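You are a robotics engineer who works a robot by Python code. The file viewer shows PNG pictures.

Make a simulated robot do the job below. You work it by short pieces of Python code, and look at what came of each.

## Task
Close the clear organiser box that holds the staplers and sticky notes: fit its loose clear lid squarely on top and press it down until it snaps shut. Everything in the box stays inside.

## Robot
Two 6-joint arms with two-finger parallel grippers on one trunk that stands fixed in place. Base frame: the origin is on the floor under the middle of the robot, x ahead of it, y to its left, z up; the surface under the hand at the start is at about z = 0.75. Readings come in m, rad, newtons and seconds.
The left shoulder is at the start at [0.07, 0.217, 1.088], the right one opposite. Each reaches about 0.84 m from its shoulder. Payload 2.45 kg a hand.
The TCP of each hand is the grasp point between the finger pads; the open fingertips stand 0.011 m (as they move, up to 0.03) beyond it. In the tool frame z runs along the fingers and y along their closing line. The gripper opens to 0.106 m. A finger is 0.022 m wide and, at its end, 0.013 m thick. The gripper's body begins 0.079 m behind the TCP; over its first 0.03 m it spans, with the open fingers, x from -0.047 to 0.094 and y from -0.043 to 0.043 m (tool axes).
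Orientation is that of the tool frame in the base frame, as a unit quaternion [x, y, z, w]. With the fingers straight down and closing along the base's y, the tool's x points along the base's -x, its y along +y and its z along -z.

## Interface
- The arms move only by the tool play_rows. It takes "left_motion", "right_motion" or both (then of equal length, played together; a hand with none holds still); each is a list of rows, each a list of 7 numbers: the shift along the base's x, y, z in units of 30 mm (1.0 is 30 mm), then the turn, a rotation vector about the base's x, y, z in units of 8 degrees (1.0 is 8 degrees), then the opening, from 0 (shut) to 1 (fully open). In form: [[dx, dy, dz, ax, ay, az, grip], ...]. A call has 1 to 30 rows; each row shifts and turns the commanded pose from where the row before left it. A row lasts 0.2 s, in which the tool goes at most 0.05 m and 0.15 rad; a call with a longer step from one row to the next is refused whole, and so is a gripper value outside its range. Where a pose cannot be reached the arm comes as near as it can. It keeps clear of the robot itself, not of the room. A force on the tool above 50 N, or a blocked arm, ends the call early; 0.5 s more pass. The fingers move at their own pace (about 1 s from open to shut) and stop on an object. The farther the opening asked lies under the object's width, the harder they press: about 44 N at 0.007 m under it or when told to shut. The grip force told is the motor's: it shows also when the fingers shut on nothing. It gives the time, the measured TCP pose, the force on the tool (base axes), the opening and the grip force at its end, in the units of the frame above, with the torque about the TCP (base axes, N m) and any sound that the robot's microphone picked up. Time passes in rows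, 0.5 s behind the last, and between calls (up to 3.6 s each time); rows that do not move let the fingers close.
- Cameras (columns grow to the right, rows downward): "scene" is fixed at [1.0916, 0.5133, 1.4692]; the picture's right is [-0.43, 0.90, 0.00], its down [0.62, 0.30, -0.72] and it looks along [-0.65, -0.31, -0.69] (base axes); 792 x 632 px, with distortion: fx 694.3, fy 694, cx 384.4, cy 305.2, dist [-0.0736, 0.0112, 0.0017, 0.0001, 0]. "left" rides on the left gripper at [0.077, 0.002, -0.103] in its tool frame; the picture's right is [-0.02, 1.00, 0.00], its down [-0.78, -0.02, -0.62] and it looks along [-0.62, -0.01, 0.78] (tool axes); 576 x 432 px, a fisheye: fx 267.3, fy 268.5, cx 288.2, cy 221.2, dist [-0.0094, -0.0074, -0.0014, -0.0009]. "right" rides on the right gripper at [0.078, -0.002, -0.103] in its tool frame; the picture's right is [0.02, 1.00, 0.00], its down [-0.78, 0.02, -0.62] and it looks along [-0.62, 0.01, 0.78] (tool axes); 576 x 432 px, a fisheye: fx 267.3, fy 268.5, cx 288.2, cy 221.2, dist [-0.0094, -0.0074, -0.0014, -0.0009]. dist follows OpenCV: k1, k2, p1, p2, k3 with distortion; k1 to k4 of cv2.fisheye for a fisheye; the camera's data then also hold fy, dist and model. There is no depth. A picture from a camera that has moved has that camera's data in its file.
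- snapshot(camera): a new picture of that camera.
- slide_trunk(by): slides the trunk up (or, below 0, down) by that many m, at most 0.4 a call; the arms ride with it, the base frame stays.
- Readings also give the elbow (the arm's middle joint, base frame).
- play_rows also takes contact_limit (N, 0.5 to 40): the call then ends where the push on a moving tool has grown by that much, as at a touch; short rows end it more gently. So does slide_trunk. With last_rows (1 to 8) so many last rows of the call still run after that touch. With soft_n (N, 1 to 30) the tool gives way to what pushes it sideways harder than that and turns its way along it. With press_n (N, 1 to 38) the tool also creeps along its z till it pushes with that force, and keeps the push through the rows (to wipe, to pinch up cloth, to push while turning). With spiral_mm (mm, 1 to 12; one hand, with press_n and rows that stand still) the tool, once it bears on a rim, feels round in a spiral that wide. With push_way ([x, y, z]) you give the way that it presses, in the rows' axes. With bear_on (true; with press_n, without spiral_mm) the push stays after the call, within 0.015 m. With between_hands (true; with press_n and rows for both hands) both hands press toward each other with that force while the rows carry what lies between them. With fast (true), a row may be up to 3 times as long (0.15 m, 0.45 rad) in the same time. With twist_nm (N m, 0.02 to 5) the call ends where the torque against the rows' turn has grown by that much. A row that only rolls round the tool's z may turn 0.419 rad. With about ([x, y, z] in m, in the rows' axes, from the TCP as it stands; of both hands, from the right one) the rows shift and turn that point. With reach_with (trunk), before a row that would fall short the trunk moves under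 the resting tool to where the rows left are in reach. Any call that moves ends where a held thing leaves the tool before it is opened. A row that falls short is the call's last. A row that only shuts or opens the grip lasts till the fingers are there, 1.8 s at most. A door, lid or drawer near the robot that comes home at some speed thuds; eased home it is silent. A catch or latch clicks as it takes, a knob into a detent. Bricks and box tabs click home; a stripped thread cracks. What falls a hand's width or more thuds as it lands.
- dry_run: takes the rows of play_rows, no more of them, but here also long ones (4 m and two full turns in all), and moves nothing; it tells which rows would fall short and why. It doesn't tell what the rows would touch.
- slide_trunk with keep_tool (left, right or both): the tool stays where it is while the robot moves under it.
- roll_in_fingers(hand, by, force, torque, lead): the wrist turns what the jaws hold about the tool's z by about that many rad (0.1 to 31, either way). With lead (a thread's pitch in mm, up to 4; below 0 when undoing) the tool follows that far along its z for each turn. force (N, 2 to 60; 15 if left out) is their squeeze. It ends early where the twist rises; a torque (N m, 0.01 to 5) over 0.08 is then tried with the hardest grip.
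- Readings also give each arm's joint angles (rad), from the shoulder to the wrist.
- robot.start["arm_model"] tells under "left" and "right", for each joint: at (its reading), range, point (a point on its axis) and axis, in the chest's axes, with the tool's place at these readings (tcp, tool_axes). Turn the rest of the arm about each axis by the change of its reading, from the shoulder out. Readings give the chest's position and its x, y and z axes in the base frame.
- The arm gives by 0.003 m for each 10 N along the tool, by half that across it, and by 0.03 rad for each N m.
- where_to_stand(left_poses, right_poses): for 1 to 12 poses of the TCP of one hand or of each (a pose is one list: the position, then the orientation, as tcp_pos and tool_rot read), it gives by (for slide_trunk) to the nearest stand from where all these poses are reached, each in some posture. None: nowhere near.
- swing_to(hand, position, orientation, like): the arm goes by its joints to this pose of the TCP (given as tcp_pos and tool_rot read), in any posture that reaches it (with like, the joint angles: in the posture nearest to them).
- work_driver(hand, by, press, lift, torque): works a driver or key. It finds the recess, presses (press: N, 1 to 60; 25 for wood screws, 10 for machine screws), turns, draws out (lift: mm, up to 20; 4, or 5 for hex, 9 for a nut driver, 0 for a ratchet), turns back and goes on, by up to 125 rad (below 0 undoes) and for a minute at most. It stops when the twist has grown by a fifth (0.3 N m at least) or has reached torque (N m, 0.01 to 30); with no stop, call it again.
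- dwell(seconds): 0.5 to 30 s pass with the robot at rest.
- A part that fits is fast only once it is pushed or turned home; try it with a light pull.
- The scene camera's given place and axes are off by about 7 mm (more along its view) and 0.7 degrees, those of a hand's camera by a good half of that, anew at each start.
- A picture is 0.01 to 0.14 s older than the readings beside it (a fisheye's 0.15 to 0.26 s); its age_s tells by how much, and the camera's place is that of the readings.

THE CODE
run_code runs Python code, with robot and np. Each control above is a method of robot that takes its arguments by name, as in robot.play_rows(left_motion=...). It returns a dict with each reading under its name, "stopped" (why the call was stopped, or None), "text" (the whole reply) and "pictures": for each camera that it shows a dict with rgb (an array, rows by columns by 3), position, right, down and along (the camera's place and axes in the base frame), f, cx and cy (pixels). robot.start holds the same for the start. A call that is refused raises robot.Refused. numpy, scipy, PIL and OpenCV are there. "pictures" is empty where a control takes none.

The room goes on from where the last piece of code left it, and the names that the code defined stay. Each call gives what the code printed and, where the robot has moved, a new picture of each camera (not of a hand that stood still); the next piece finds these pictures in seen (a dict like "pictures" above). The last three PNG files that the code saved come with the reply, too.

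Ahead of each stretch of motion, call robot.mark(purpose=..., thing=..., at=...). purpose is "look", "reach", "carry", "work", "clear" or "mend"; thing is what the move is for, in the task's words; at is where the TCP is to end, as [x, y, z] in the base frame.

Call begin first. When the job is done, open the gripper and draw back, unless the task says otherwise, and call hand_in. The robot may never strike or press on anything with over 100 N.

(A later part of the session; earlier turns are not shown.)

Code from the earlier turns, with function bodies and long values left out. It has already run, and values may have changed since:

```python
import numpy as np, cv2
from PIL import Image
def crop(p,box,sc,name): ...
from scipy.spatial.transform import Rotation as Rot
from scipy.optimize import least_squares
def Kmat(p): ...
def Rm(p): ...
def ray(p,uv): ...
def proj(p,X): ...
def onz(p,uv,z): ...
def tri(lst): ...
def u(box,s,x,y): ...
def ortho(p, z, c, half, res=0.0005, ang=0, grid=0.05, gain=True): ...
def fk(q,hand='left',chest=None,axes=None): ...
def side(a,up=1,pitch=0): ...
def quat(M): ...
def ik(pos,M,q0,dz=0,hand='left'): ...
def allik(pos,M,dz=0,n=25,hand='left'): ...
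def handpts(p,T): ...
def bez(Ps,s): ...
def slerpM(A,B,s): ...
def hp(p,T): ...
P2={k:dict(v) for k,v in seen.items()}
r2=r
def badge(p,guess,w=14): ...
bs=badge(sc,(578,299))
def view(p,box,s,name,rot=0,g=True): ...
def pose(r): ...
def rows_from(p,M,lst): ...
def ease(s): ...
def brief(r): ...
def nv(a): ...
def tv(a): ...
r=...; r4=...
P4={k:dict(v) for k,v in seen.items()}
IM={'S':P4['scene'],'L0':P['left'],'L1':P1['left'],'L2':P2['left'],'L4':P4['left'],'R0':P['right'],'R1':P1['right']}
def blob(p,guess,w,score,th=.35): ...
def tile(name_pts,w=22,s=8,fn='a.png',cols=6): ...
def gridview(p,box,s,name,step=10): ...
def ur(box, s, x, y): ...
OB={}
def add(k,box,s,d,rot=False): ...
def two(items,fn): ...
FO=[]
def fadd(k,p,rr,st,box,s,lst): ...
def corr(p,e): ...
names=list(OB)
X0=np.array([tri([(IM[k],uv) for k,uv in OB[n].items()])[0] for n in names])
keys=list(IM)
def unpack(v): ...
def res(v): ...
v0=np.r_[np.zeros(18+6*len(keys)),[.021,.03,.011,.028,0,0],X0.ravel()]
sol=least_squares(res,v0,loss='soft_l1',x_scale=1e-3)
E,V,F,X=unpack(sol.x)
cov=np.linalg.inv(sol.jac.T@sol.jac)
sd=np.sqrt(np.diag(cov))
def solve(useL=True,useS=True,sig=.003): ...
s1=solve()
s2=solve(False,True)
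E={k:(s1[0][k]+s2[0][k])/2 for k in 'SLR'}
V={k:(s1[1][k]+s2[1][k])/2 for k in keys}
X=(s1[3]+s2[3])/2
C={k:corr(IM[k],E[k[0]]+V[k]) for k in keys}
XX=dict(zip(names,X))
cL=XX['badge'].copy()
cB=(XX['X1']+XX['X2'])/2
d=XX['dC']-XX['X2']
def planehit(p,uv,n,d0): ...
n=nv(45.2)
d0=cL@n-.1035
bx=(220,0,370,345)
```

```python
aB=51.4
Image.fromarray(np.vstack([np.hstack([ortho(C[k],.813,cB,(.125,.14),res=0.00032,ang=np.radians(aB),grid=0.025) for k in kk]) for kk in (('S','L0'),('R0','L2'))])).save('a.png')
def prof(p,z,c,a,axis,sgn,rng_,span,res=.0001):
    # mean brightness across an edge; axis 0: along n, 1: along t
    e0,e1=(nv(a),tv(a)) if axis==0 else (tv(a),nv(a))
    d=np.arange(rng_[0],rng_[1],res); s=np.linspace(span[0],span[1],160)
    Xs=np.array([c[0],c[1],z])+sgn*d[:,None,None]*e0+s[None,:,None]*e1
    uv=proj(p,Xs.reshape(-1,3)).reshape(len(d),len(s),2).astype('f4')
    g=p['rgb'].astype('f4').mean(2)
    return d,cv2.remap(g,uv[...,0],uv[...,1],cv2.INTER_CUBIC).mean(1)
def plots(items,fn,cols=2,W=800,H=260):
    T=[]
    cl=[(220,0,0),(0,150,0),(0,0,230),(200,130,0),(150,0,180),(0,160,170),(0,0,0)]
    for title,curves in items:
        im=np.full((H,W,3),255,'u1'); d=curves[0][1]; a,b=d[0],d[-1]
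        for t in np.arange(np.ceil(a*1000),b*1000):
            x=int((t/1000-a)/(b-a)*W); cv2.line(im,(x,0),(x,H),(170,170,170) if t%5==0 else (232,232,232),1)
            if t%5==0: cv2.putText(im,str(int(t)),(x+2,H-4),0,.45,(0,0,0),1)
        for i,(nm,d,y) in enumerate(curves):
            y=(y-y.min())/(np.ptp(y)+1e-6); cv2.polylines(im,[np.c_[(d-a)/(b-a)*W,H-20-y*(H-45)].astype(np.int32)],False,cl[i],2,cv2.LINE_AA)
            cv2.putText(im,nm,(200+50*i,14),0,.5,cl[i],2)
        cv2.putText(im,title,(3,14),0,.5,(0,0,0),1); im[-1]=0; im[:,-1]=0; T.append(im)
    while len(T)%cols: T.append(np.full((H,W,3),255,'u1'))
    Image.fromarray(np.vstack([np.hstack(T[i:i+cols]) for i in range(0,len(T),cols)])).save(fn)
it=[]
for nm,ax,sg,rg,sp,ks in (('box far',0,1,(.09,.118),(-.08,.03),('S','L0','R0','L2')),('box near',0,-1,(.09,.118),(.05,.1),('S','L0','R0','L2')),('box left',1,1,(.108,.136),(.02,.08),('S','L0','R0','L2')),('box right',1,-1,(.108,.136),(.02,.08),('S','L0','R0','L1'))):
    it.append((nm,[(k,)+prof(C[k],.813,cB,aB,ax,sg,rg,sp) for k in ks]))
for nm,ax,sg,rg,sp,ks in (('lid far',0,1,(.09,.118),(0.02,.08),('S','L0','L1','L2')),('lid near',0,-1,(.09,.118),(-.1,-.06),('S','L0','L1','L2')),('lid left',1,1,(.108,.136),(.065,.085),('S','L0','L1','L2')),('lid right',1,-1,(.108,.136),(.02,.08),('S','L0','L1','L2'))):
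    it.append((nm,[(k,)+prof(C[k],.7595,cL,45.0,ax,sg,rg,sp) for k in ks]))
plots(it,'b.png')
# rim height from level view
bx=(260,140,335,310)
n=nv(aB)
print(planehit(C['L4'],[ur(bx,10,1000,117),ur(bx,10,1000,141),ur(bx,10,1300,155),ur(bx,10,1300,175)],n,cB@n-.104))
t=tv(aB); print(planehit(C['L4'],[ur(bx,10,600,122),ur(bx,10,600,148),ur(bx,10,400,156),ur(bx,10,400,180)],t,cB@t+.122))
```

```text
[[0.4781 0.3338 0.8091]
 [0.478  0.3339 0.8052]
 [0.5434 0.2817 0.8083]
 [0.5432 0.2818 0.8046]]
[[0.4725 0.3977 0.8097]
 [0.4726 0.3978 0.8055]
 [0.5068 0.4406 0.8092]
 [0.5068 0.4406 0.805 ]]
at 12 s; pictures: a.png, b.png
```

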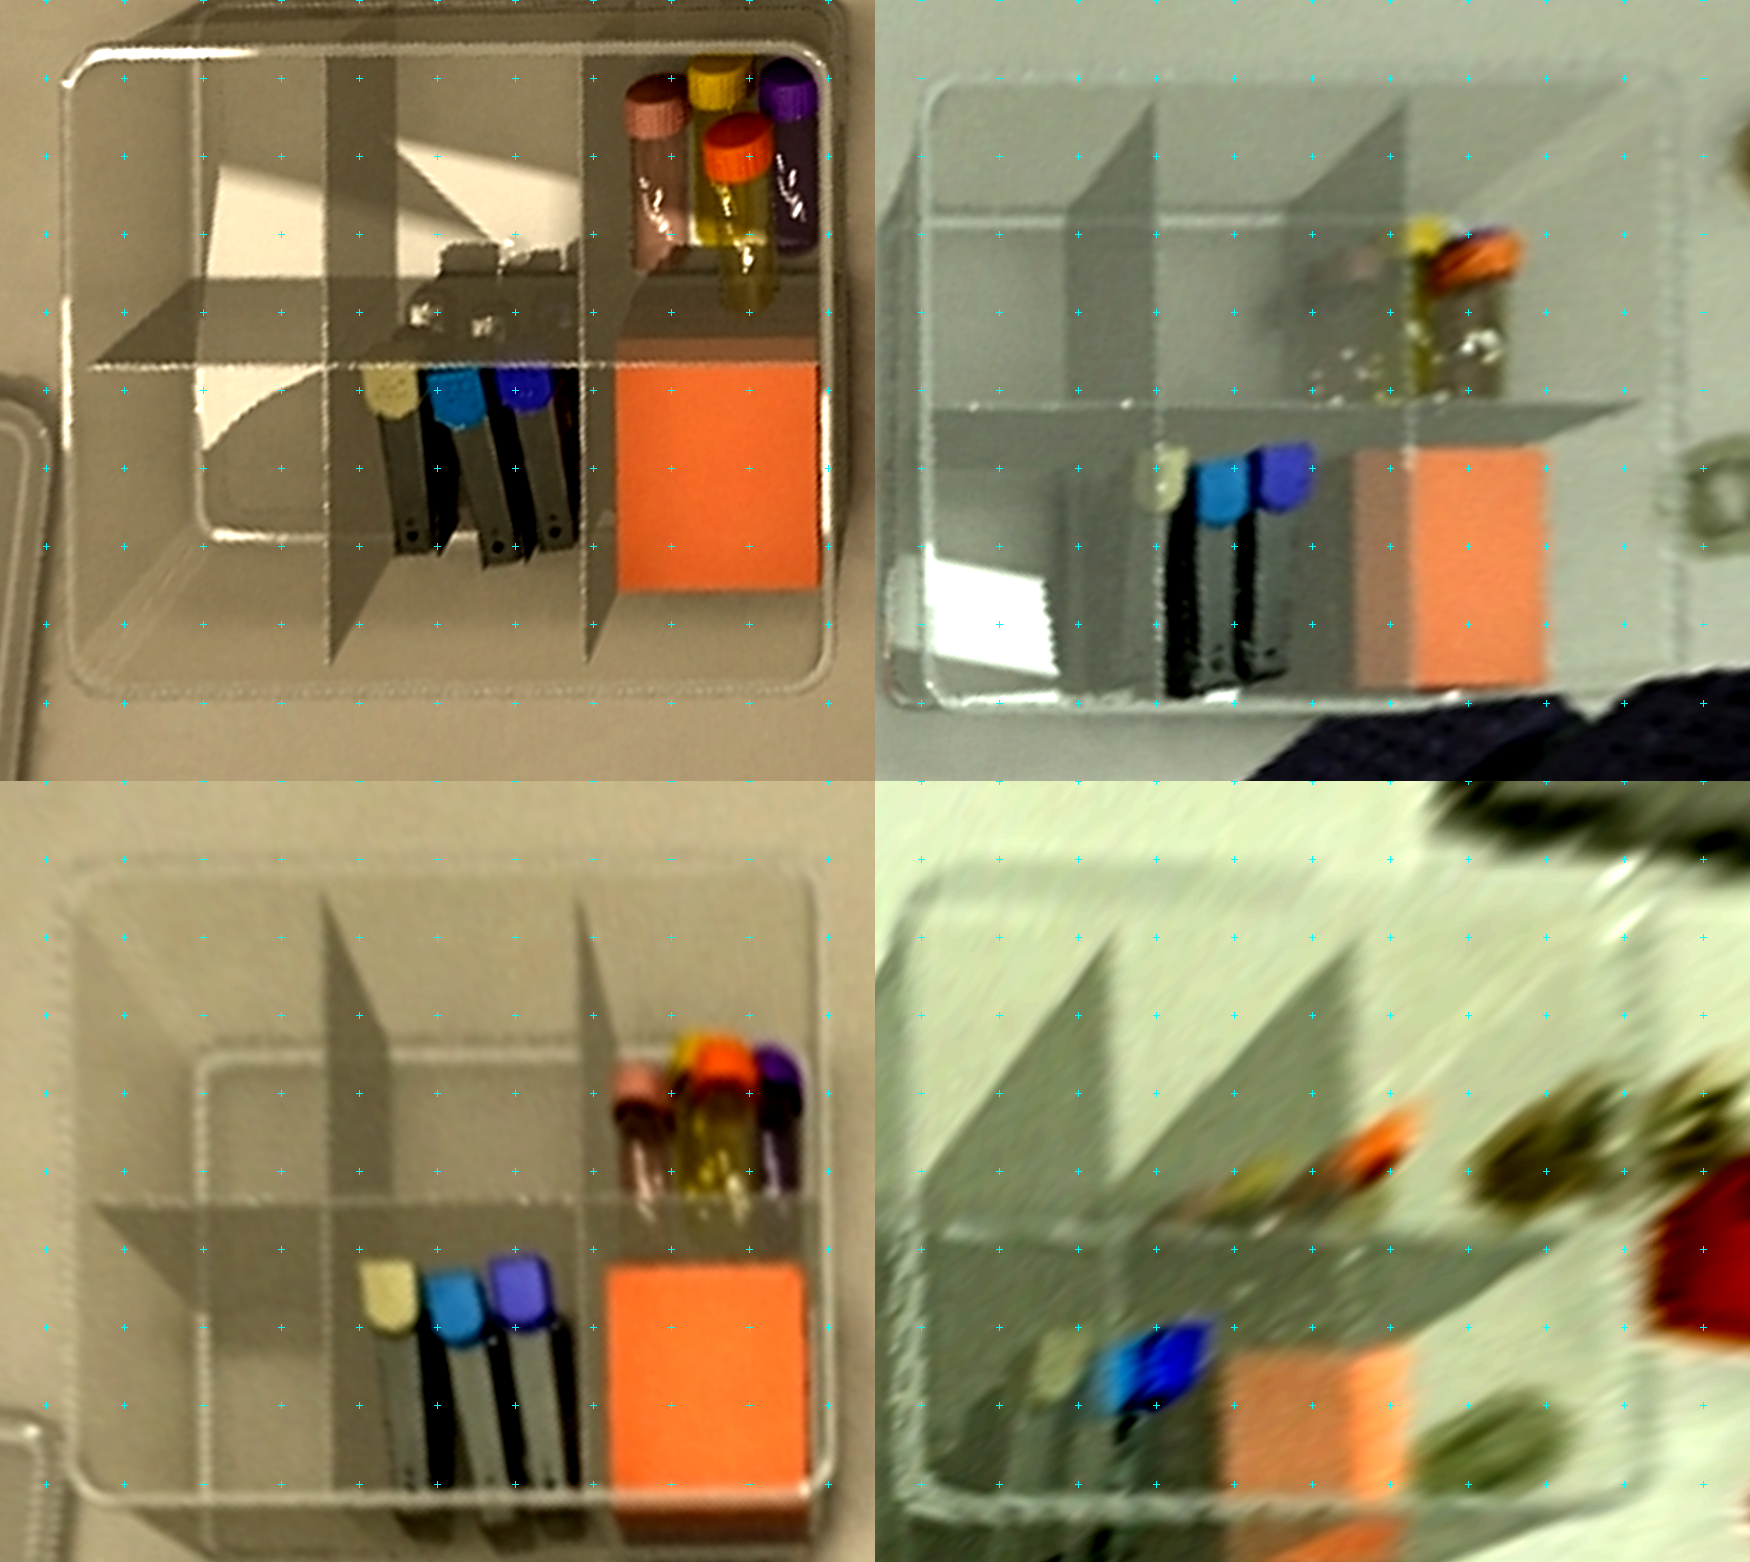

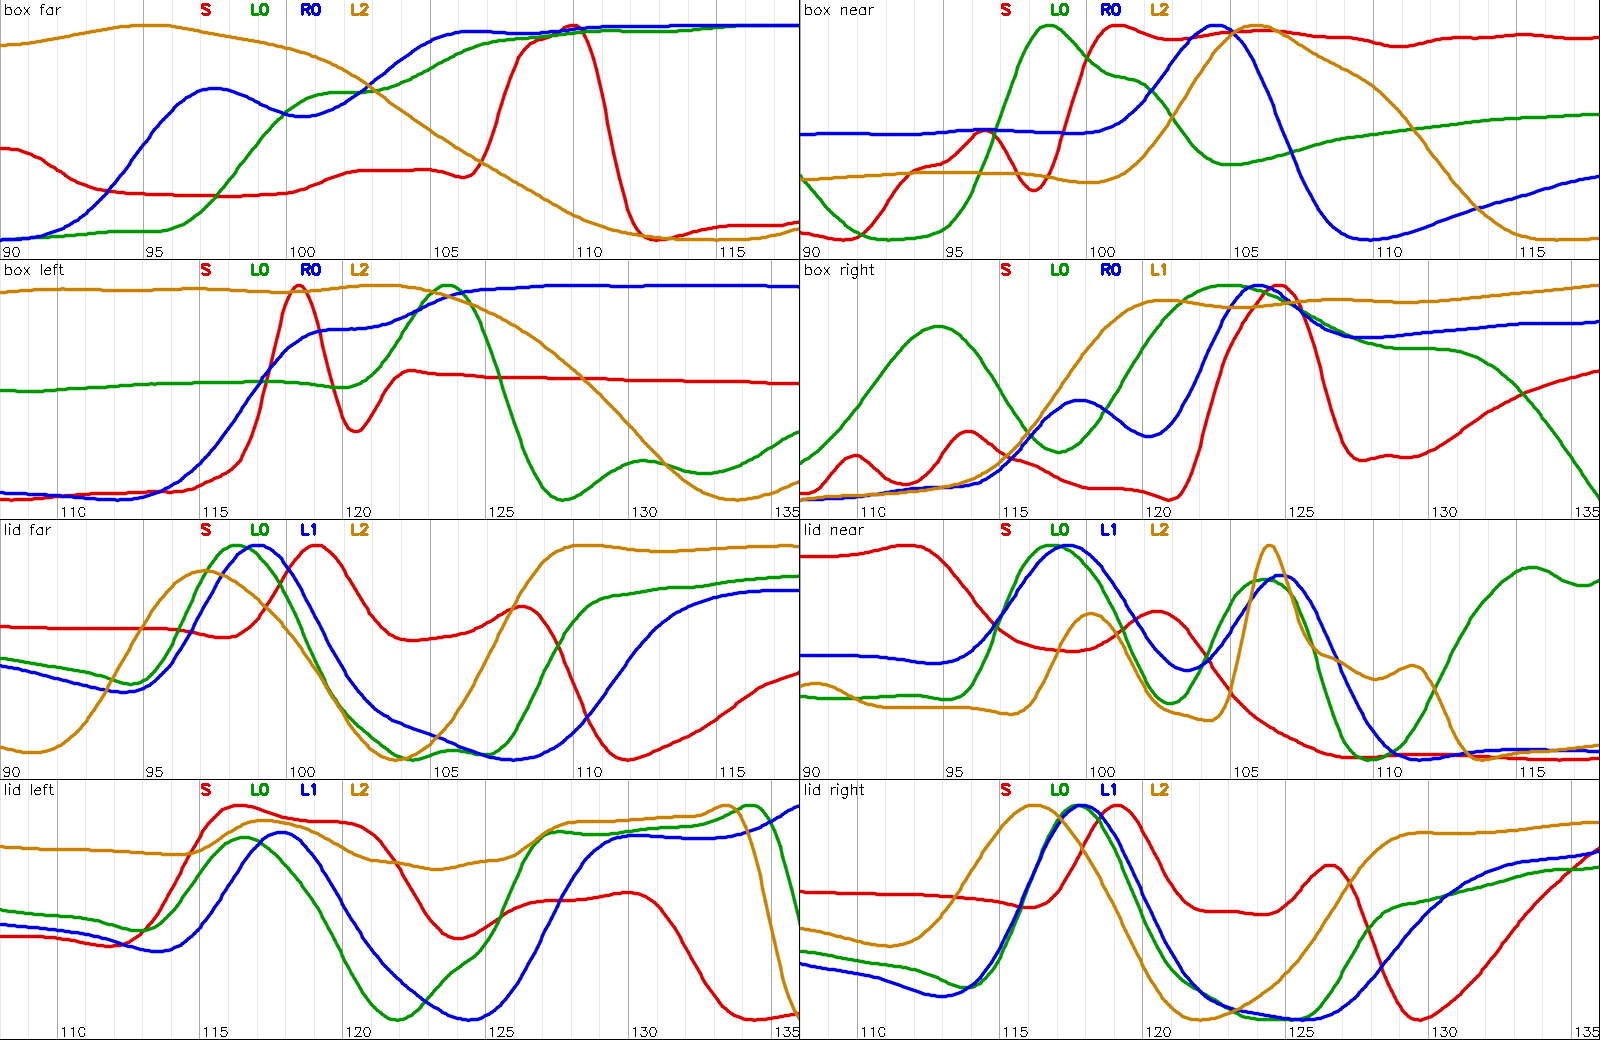

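```python
aL=45.0
edge=np.array([cL[0],cL[1],.7555])-.108*nv(aL)
tg=edge+(.0055-.030)*nv(aL)
p,M=pose(r); N=6
print(p,tg,(tg-p)@nv(aL),(tg-p)@tv(aL))
mid=tg-.02*nv(aL)
lst=[(bez([p,mid,tg],ease(i/N)),slerpM(M,side(aL),min(1,i/3)),.42-(.42-.19)*min(1,i/3)) for i in range(1,N+1)]
robot.mark(purpose='reach',thing='clear lid',at=[float(v) for v in tg])
r=robot.play_rows(left_motion=rows_from(p,M,lst),contact_limit=4); brief(r); r5=r
```

```text
[0.1867 0.3315 0.7579] [0.1966 0.3523 0.7555] 0.021659631626928428 0.007717750688050251
{'stopped': None, 'clock': 13.7, 'left_tcp_pos': [0.1976, 0.3538, 0.7548], 'left_tool_rot': [0.271, 0.653, 0.654, 0.27], 'left_wrist_force': [-0.7, 0.5, 0.0], 'left_torque': [-0.02, -0.01, -0.01], 'left_grip_width': 0.0196, 'left_grasp_force': 0.1, 'left_joint angles': [-0.517, -0.033, 0.0, 0.897, -2.342, -1.323, 1.279], "left joints allow a turn about the tool's z of": [4.189, -1.745]}
>> left joints allow a turn about the tool's z of: [4.189, -1.745]
at 14 s; pictures: scene, left
```

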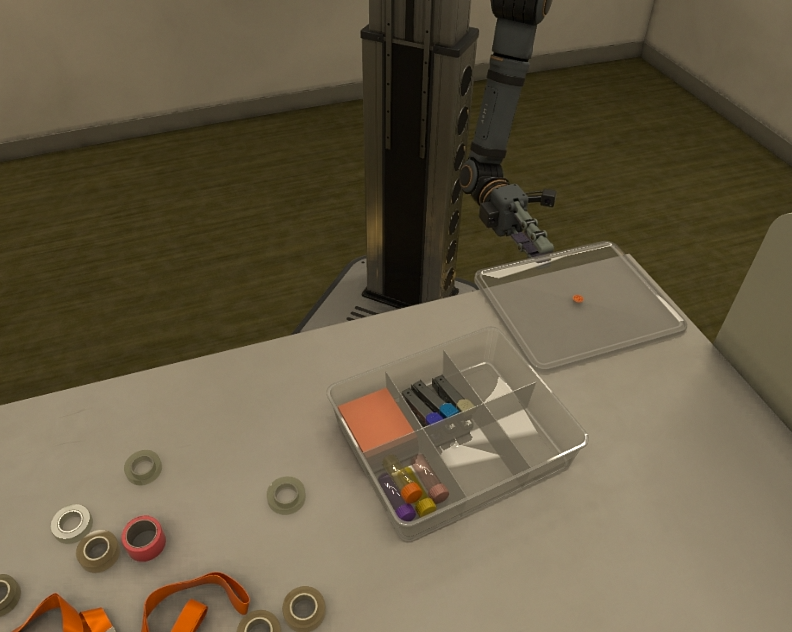

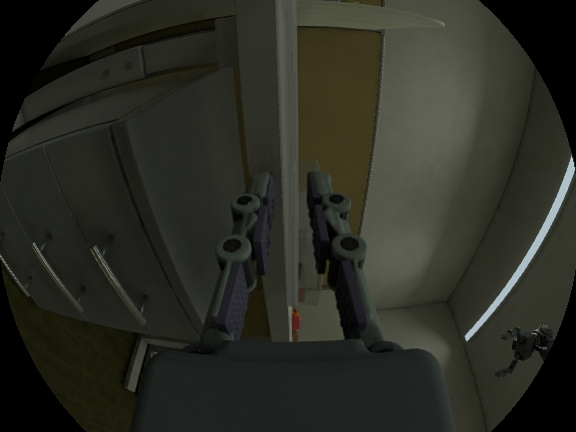

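```python
P5={k:dict(v) for k,v in seen.items()}
def cam(p,k): return corr(p,E[k])
def overlay(p,box,s,curves,fn=None,rot=0,gam=.8):
    im=np.array(Image.fromarray(p['rgb']).crop(box).resize((int((box[2]-box[0])*s),int((box[3]-box[1])*s)),Image.BICUBIC))
    lo,hi=np.percentile(im,[.5,99.5]); im=(np.clip((im.astype(float)-lo)/(hi-lo),0,1)**gam*250).astype('u1')
    for Xs,col in curves:
        uv=(proj(p,Xs)-box[:2]+.5)*s
        for a in uv:
            if np.abs(a).max()<1e4: cv2.circle(im,(int(a[0]),int(a[1])),1,col,-1)
    im=np.ascontiguousarray(np.rot90(im,rot))
    if fn: Image.fromarray(im).save(fn)
    return im
def rrect(hn,ht,rad,z=0,step=.002):
    pts=[]
    for k,(sx,sy) in enumerate(((1,1),(-1,1),(-1,-1),(1,-1))):
        for a in np.linspace(k*np.pi/2,(k+1)*np.pi/2,12): pts.append([sx*(hn-rad)+rad*np.cos(a),sy*(ht-rad)+rad*np.sin(a),z])
    pts=np.array(pts+pts[:1]); s=np.r_[0,np.cumsum(np.linalg.norm(np.diff(pts,axis=0),axis=1))]; t=np.arange(0,s[-1],step)
    return np.c_[[np.interp(t,s,pts[:,i]) for i in range(3)]].T
def Rz(a): return Rot.from_euler('z',a,degrees=True).as_matrix()
def pads(rr,zt,g=None):
    p,M=pose(rr); g=rr['left_grip_width'] if g is None else g; o=[]
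    for sy in(-1,1):
        for x in np.linspace(-.0107,.0107,15): o+=[[x,sy*g/2,zt],[x,sy*g/2,zt-.0263]]
        for z in np.linspace(zt-.0263,zt,18): o+=[[.0107,sy*g/2,z],[-.0107,sy*g/2,z]]
    return p+np.array(o)@M.T
lidtop=rrect(.108,.1263,.02)@Rz(aL).T+[cL[0],cL[1],.7600]; lidbot=lidtop-[0,0,.0097]
cv=[(pads(r5,.030),(255,0,0)),(lidtop,(0,255,255)),(lidbot,(0,255,0))]
overlay(cam(P5['left'],'L'),(240,155,345,255),12,cv,'a.png',1)
overlay(cam(P5['scene'],'S'),(505,215,585,285),16,cv,'b.png')
overlay(cam(P5['scene'],'S'),(505,215,585,285),16,[],'c.png')
```

```text
at 14 s; pictures: a.png, b.png, c.png
```

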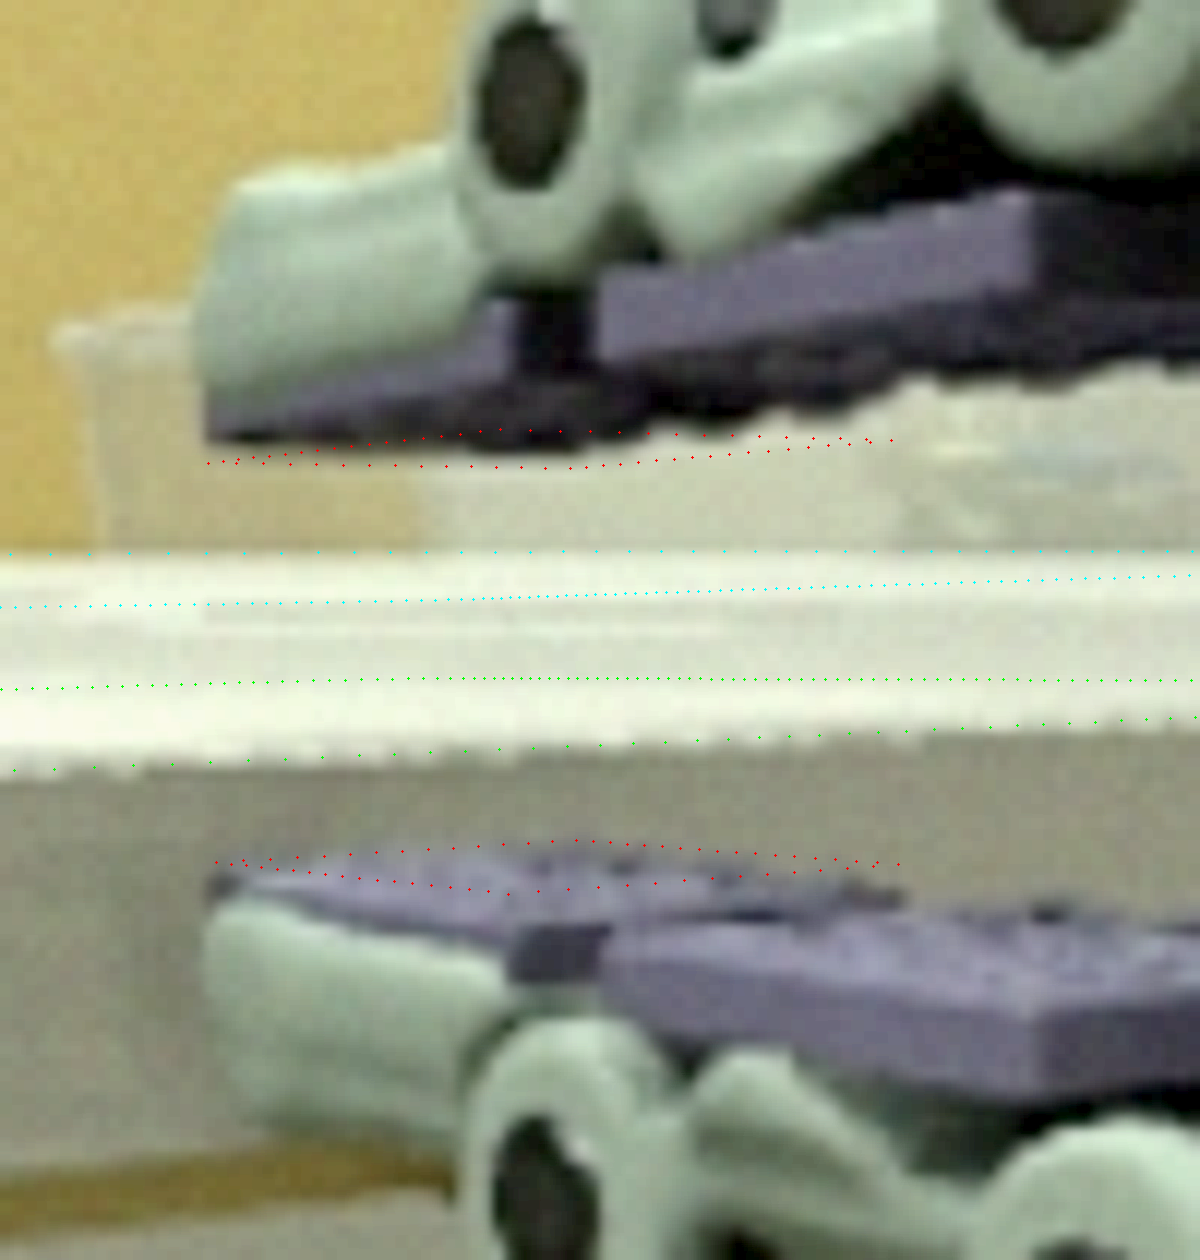

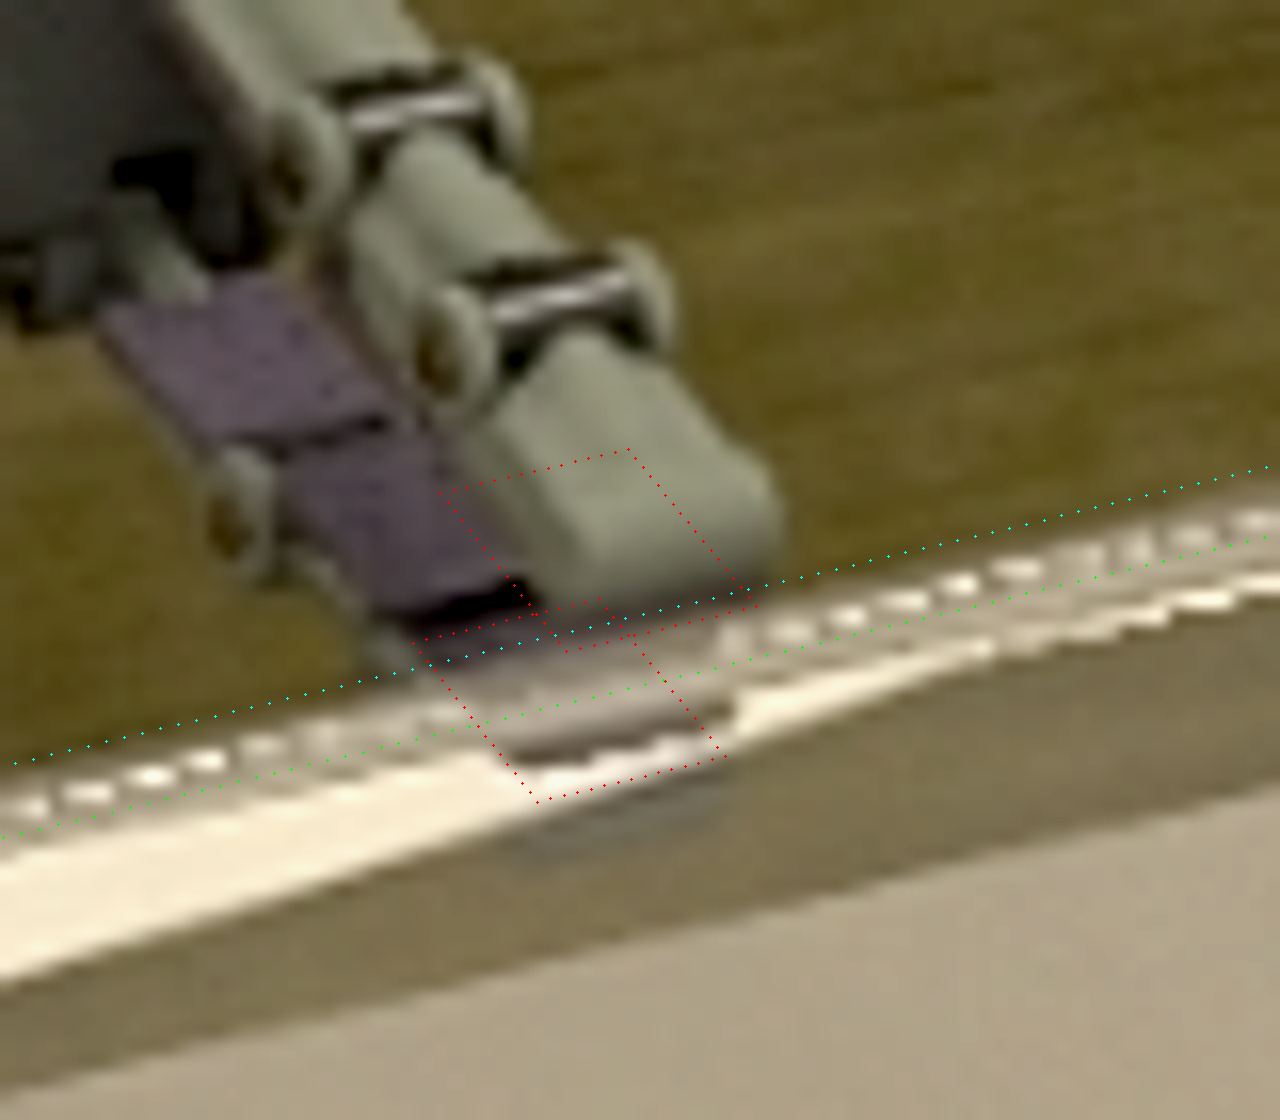

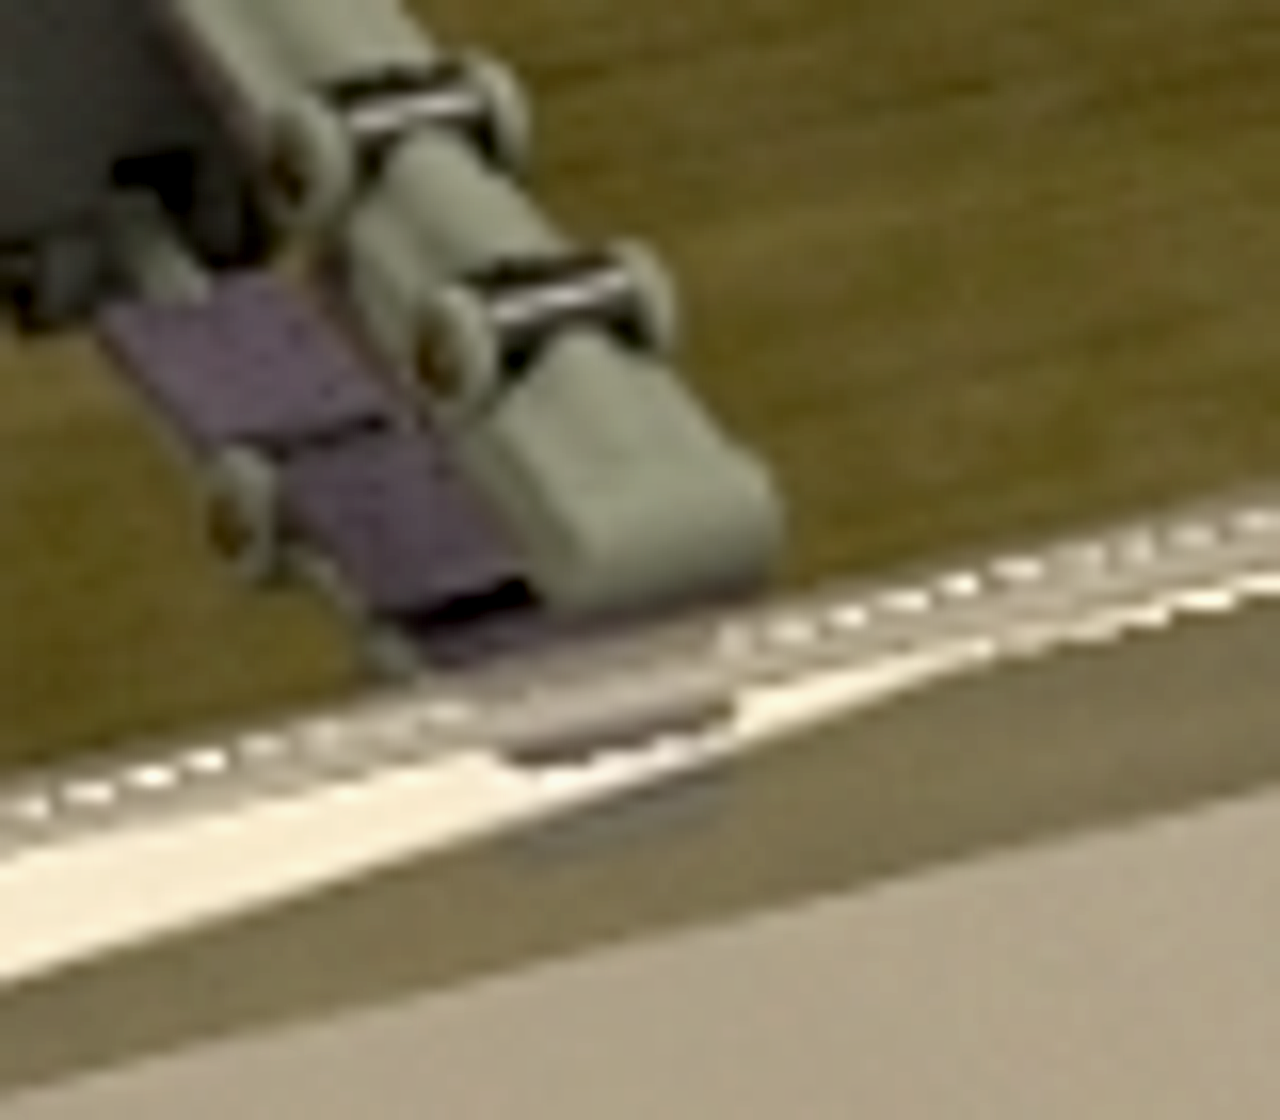

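```python
dn=.0013*nv(aL)/.03
r=robot.play_rows(left_motion=[[float(dn[0]),float(dn[1]),0,0,0,0,.15],[0,0,0,0,0,0,0]]); brief(r); r6=r
P6={'left':robot.snapshot(camera='left')['pictures']['left'],'scene':robot.snapshot(camera='scene')['pictures']['scene']}
cv=[(pads(r6,.029),(255,0,0)),(lidtop,(0,255,255)),(lidbot,(0,255,0))]
overlay(cam(P6['left'],'L'),(240,155,345,255),12,cv,'a.png',1)
overlay(cam(P6['scene'],'S'),(465,215,700,380),6,cv,'b.png')
```

```text
{'stopped': None, 'clock': 14.4, 'left_tcp_pos': [0.1973, 0.3542, 0.755], 'left_tool_rot': [0.271, 0.653, 0.654, 0.27], 'left_wrist_force': [-0.4, 0.9, -0.1], 'left_torque': [0.03, -0.07, 0.0], 'left_grip_width': 0.0095, 'left_grasp_force': 40.0, 'left_joint angles': [-0.517, -0.031, 0.0, 0.901, -2.34, -1.319, 1.279], "left joints allow a turn about the tool's z of": [4.189, -1.745]}
>> left joints allow a turn about the tool's z of: [4.189, -1.745]
at 14 s; pictures: scene, left, a.png, b.png
```

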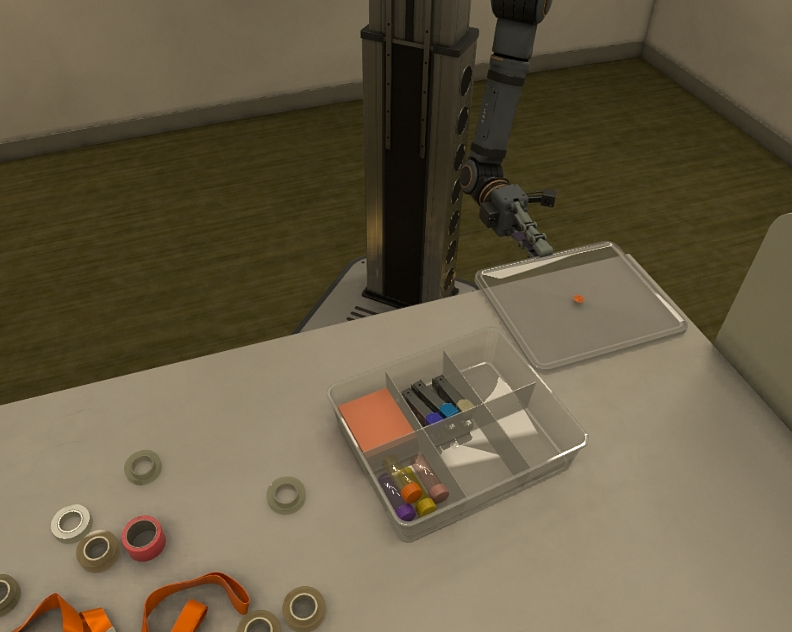

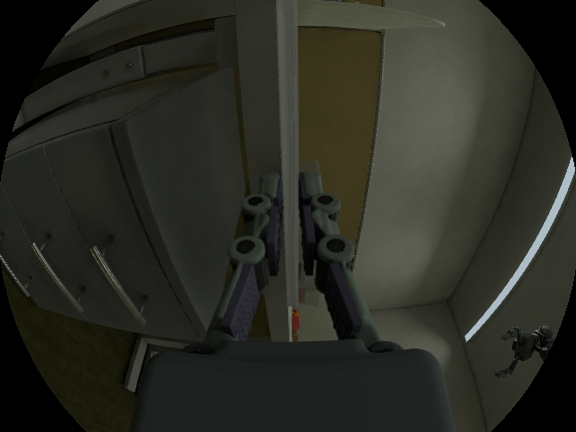

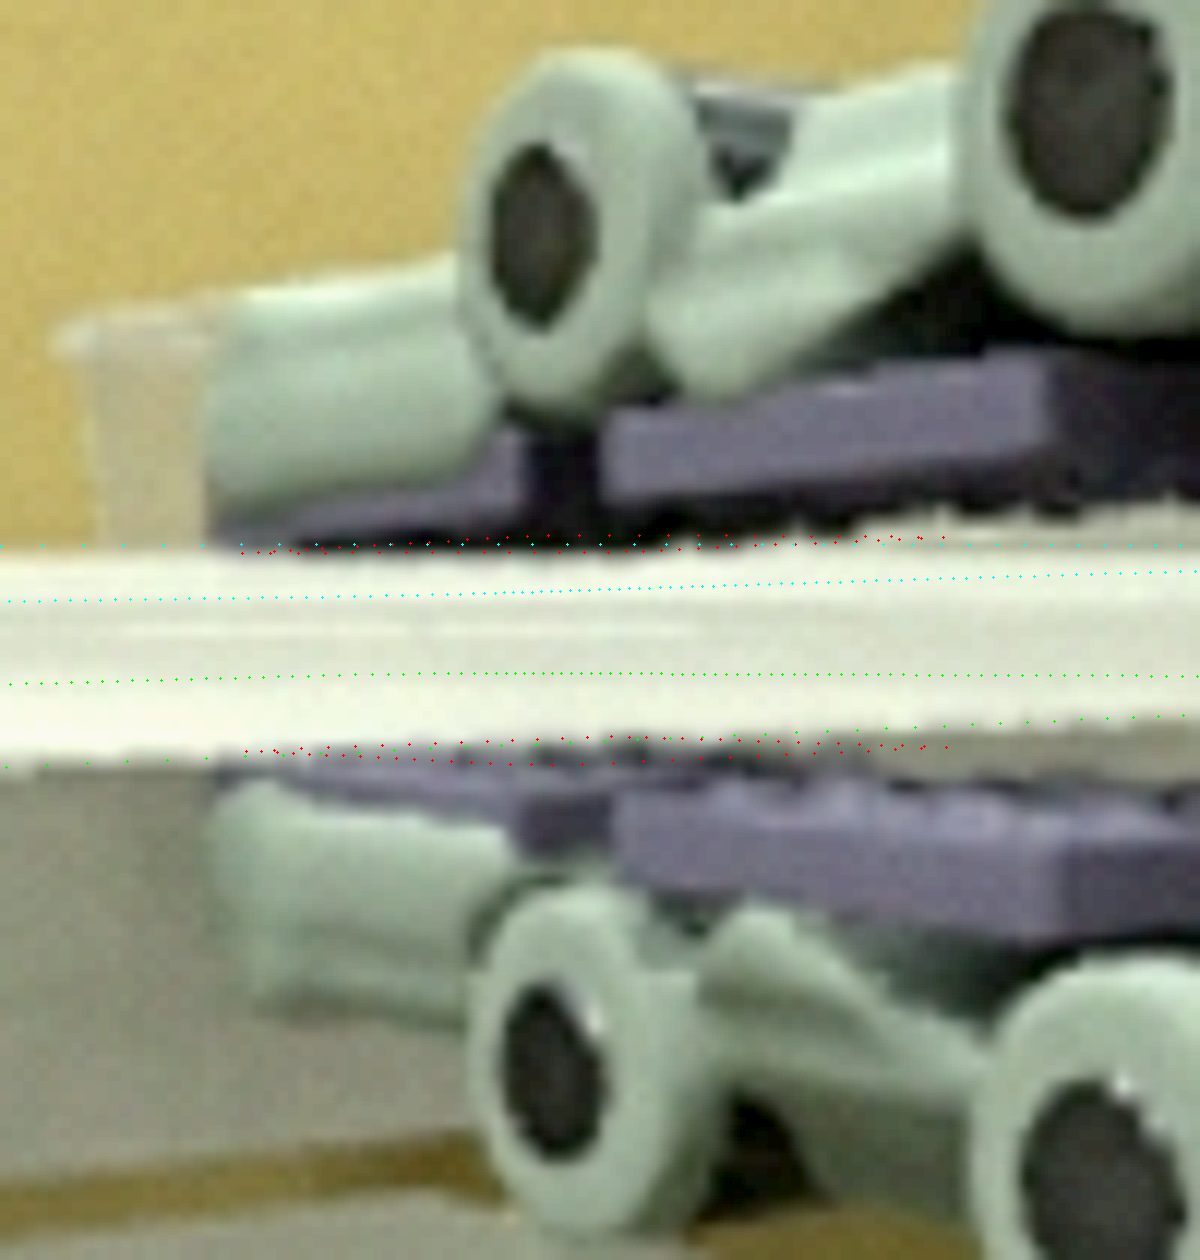

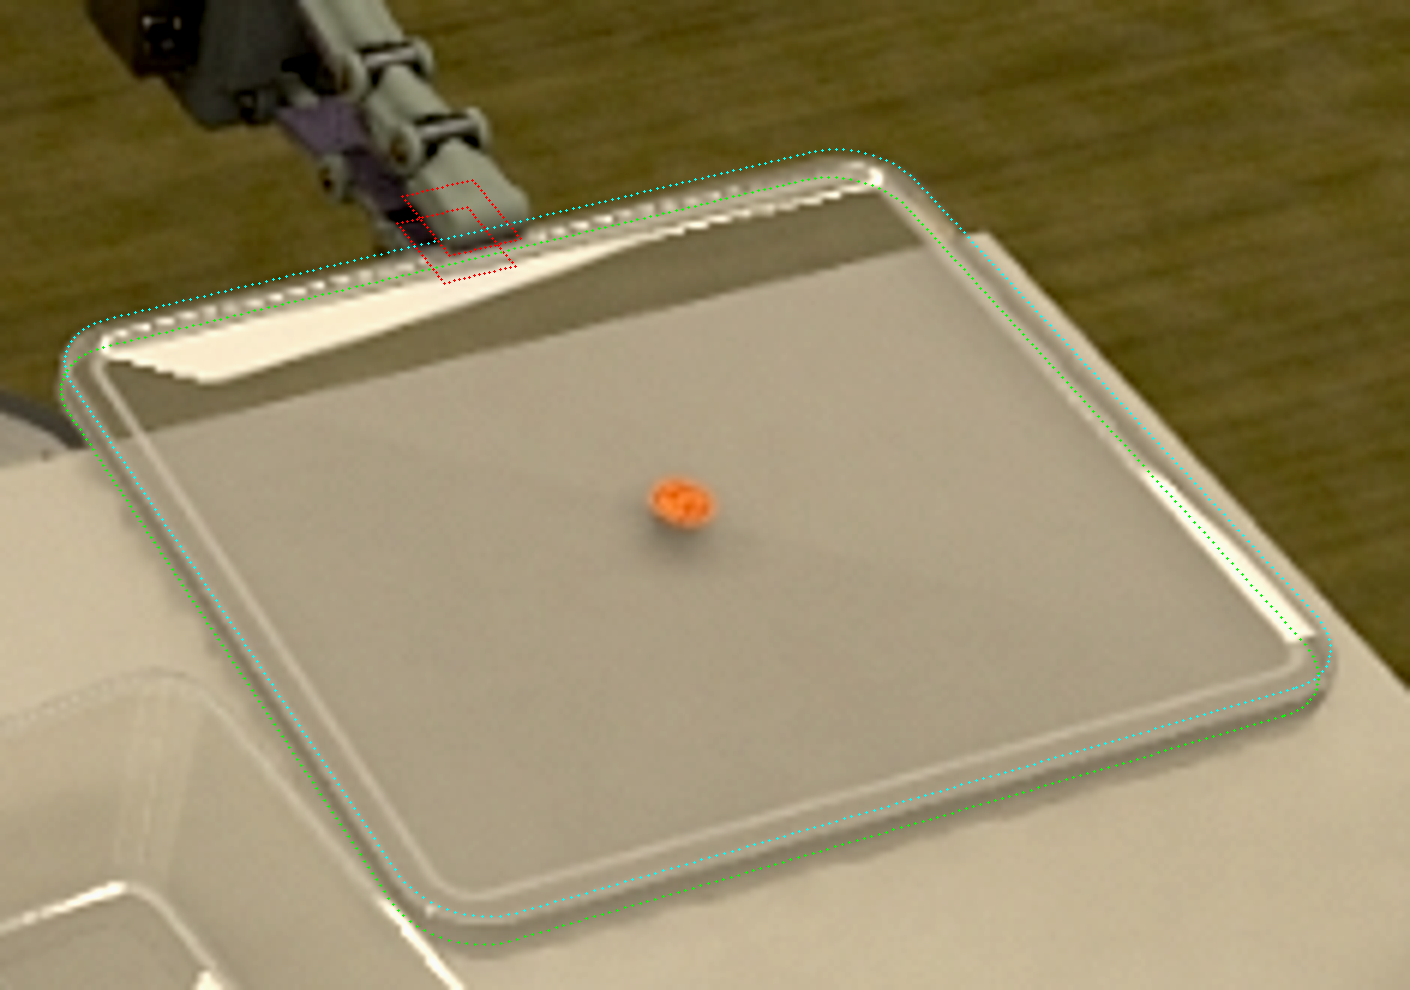

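```python
b6=badge(P6['scene'],(578,299)); print(b6,bs,onz(cam(P6['scene'],'S'),b6,.7582)-cL)
robot.mark(purpose='carry',thing='clear lid',at=[0.522,0.264,0.807])
p,M=pose(r); N=5
lst=[(p+[0,0,.035*ease(i/N)],M,0) for i in range(1,N+1)]
r=robot.play_rows(left_motion=rows_from(p,M,lst)); brief(r); r7=r
```

```text
(np.float64(578.3057939914163), np.float64(298.1575720416922)) (np.float64(577.7384412153236), np.float64(298.02658520475563)) [[0.0001 0.0009 0.    ]]
{'stopped': None, 'clock': 16.1, 'left_tcp_pos': [0.1974, 0.3548, 0.7907], 'left_tool_rot': [0.271, 0.653, 0.653, 0.27], 'left_wrist_force': [-0.1, -0.2, 0.0], 'left_torque': [-0.1, 0.09, 0.0], 'left_grip_width': 0.0089, 'left_grasp_force': 44.2, 'left_joint angles': [-0.667, -0.037, 0.0, 1.182, -2.318, -1.225, 1.18], "left joints allow a turn about the tool's z of": [4.189, -1.745]}
>> left joints allow a turn about the tool's z of: [4.189, -1.745]
at 16 s; pictures: scene, left
```

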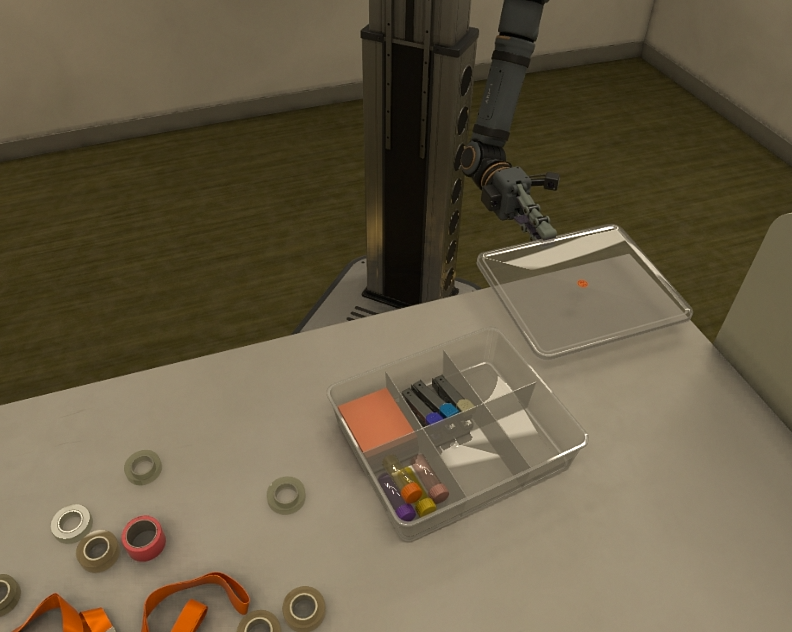

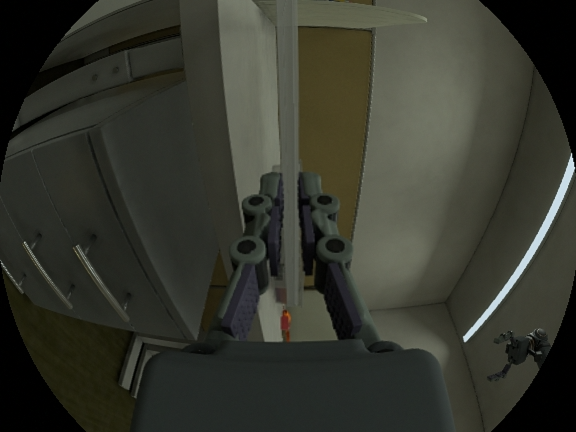

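```python
P7={k:dict(v) for k,v in seen.items()}
# lid frame: origin centre of top plane, x=n, y=t
c0=np.array([cL[0]+.0001,cL[1]+.0009,.7600]); p6,M6=pose(r6)
Lp=M6.T@(c0-p6); LR=M6.T@Rz(aL); print(Lp,Rot.from_matrix(LR.T@side(0).T).as_rotvec(degrees=True))
def lidpose(rr,droop=0,roll=0,yaw=0,sh=(0,0,0)):
    p,M=pose(rr); R0=M@LR; c=p+M@Lp; piv=c+R0@np.array([-.105,0,-.005])
    R1=R0@Rot.from_euler('xyz',[roll,droop,yaw],degrees=True).as_matrix()
    return piv+R0@np.array(sh)-R1@np.array([-.105,0,-.005]),R1
TOP=rrect(.1075,.1258,.02); BOT=rrect(.108,.1263,.02,-.0097); INN=rrect(.099,.1172,.012,-.0015)
BD=np.array([[.008*np.cos(a),.008*np.sin(a),-.0018] for a in np.linspace(0,6.28,20)])
def lidcv(c,R1): return [(TOP@R1.T+c,(0,255,255)),(BOT@R1.T+c,(0,255,0)),(INN@R1.T+c,(255,0,255)),(BD@R1.T+c,(0,0,255))]
b7=badge(P7['scene'],(583,284)); print(b7)
for dr in (0,1,2,3,4):
    c,R1=lidpose(r7,dr); print(dr,proj(cam(P7['scene'],'S'),c+R1@[0,0,-.0018]))
c,R1=lidpose(r7,1.5)
overlay(cam(P7['scene'],'S'),(465,205,705,370),7,lidcv(c,R1),'a.png')
a=overlay(cam(P7['left'],'L'),(262,0,318,320),6,lidcv(c,R1)[:2],None,1); b=overlay(cam(P7['left'],'L'),(262,0,318,320),6,[],None,1); c_=overlay(cam(P6['left'],'L'),(262,0,318,320),6,[],None,1)
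Image.fromarray(np.vstack([a,b,c_])).save('b.png')
```

```text
[-0.0003  0.0049  0.1313] [ 0.1058 -0.0438  0.0282]
(np.float64(582.0927835051547), np.float64(283.1558173784978))
0 [[583.2554 280.6864]]
1 [[583.0233 281.6341]]
2 [[582.7802 282.5659]]
3 [[582.5264 283.4814]]
4 [[582.2619 284.3805]]
at 16 s; pictures: a.png, b.png
```

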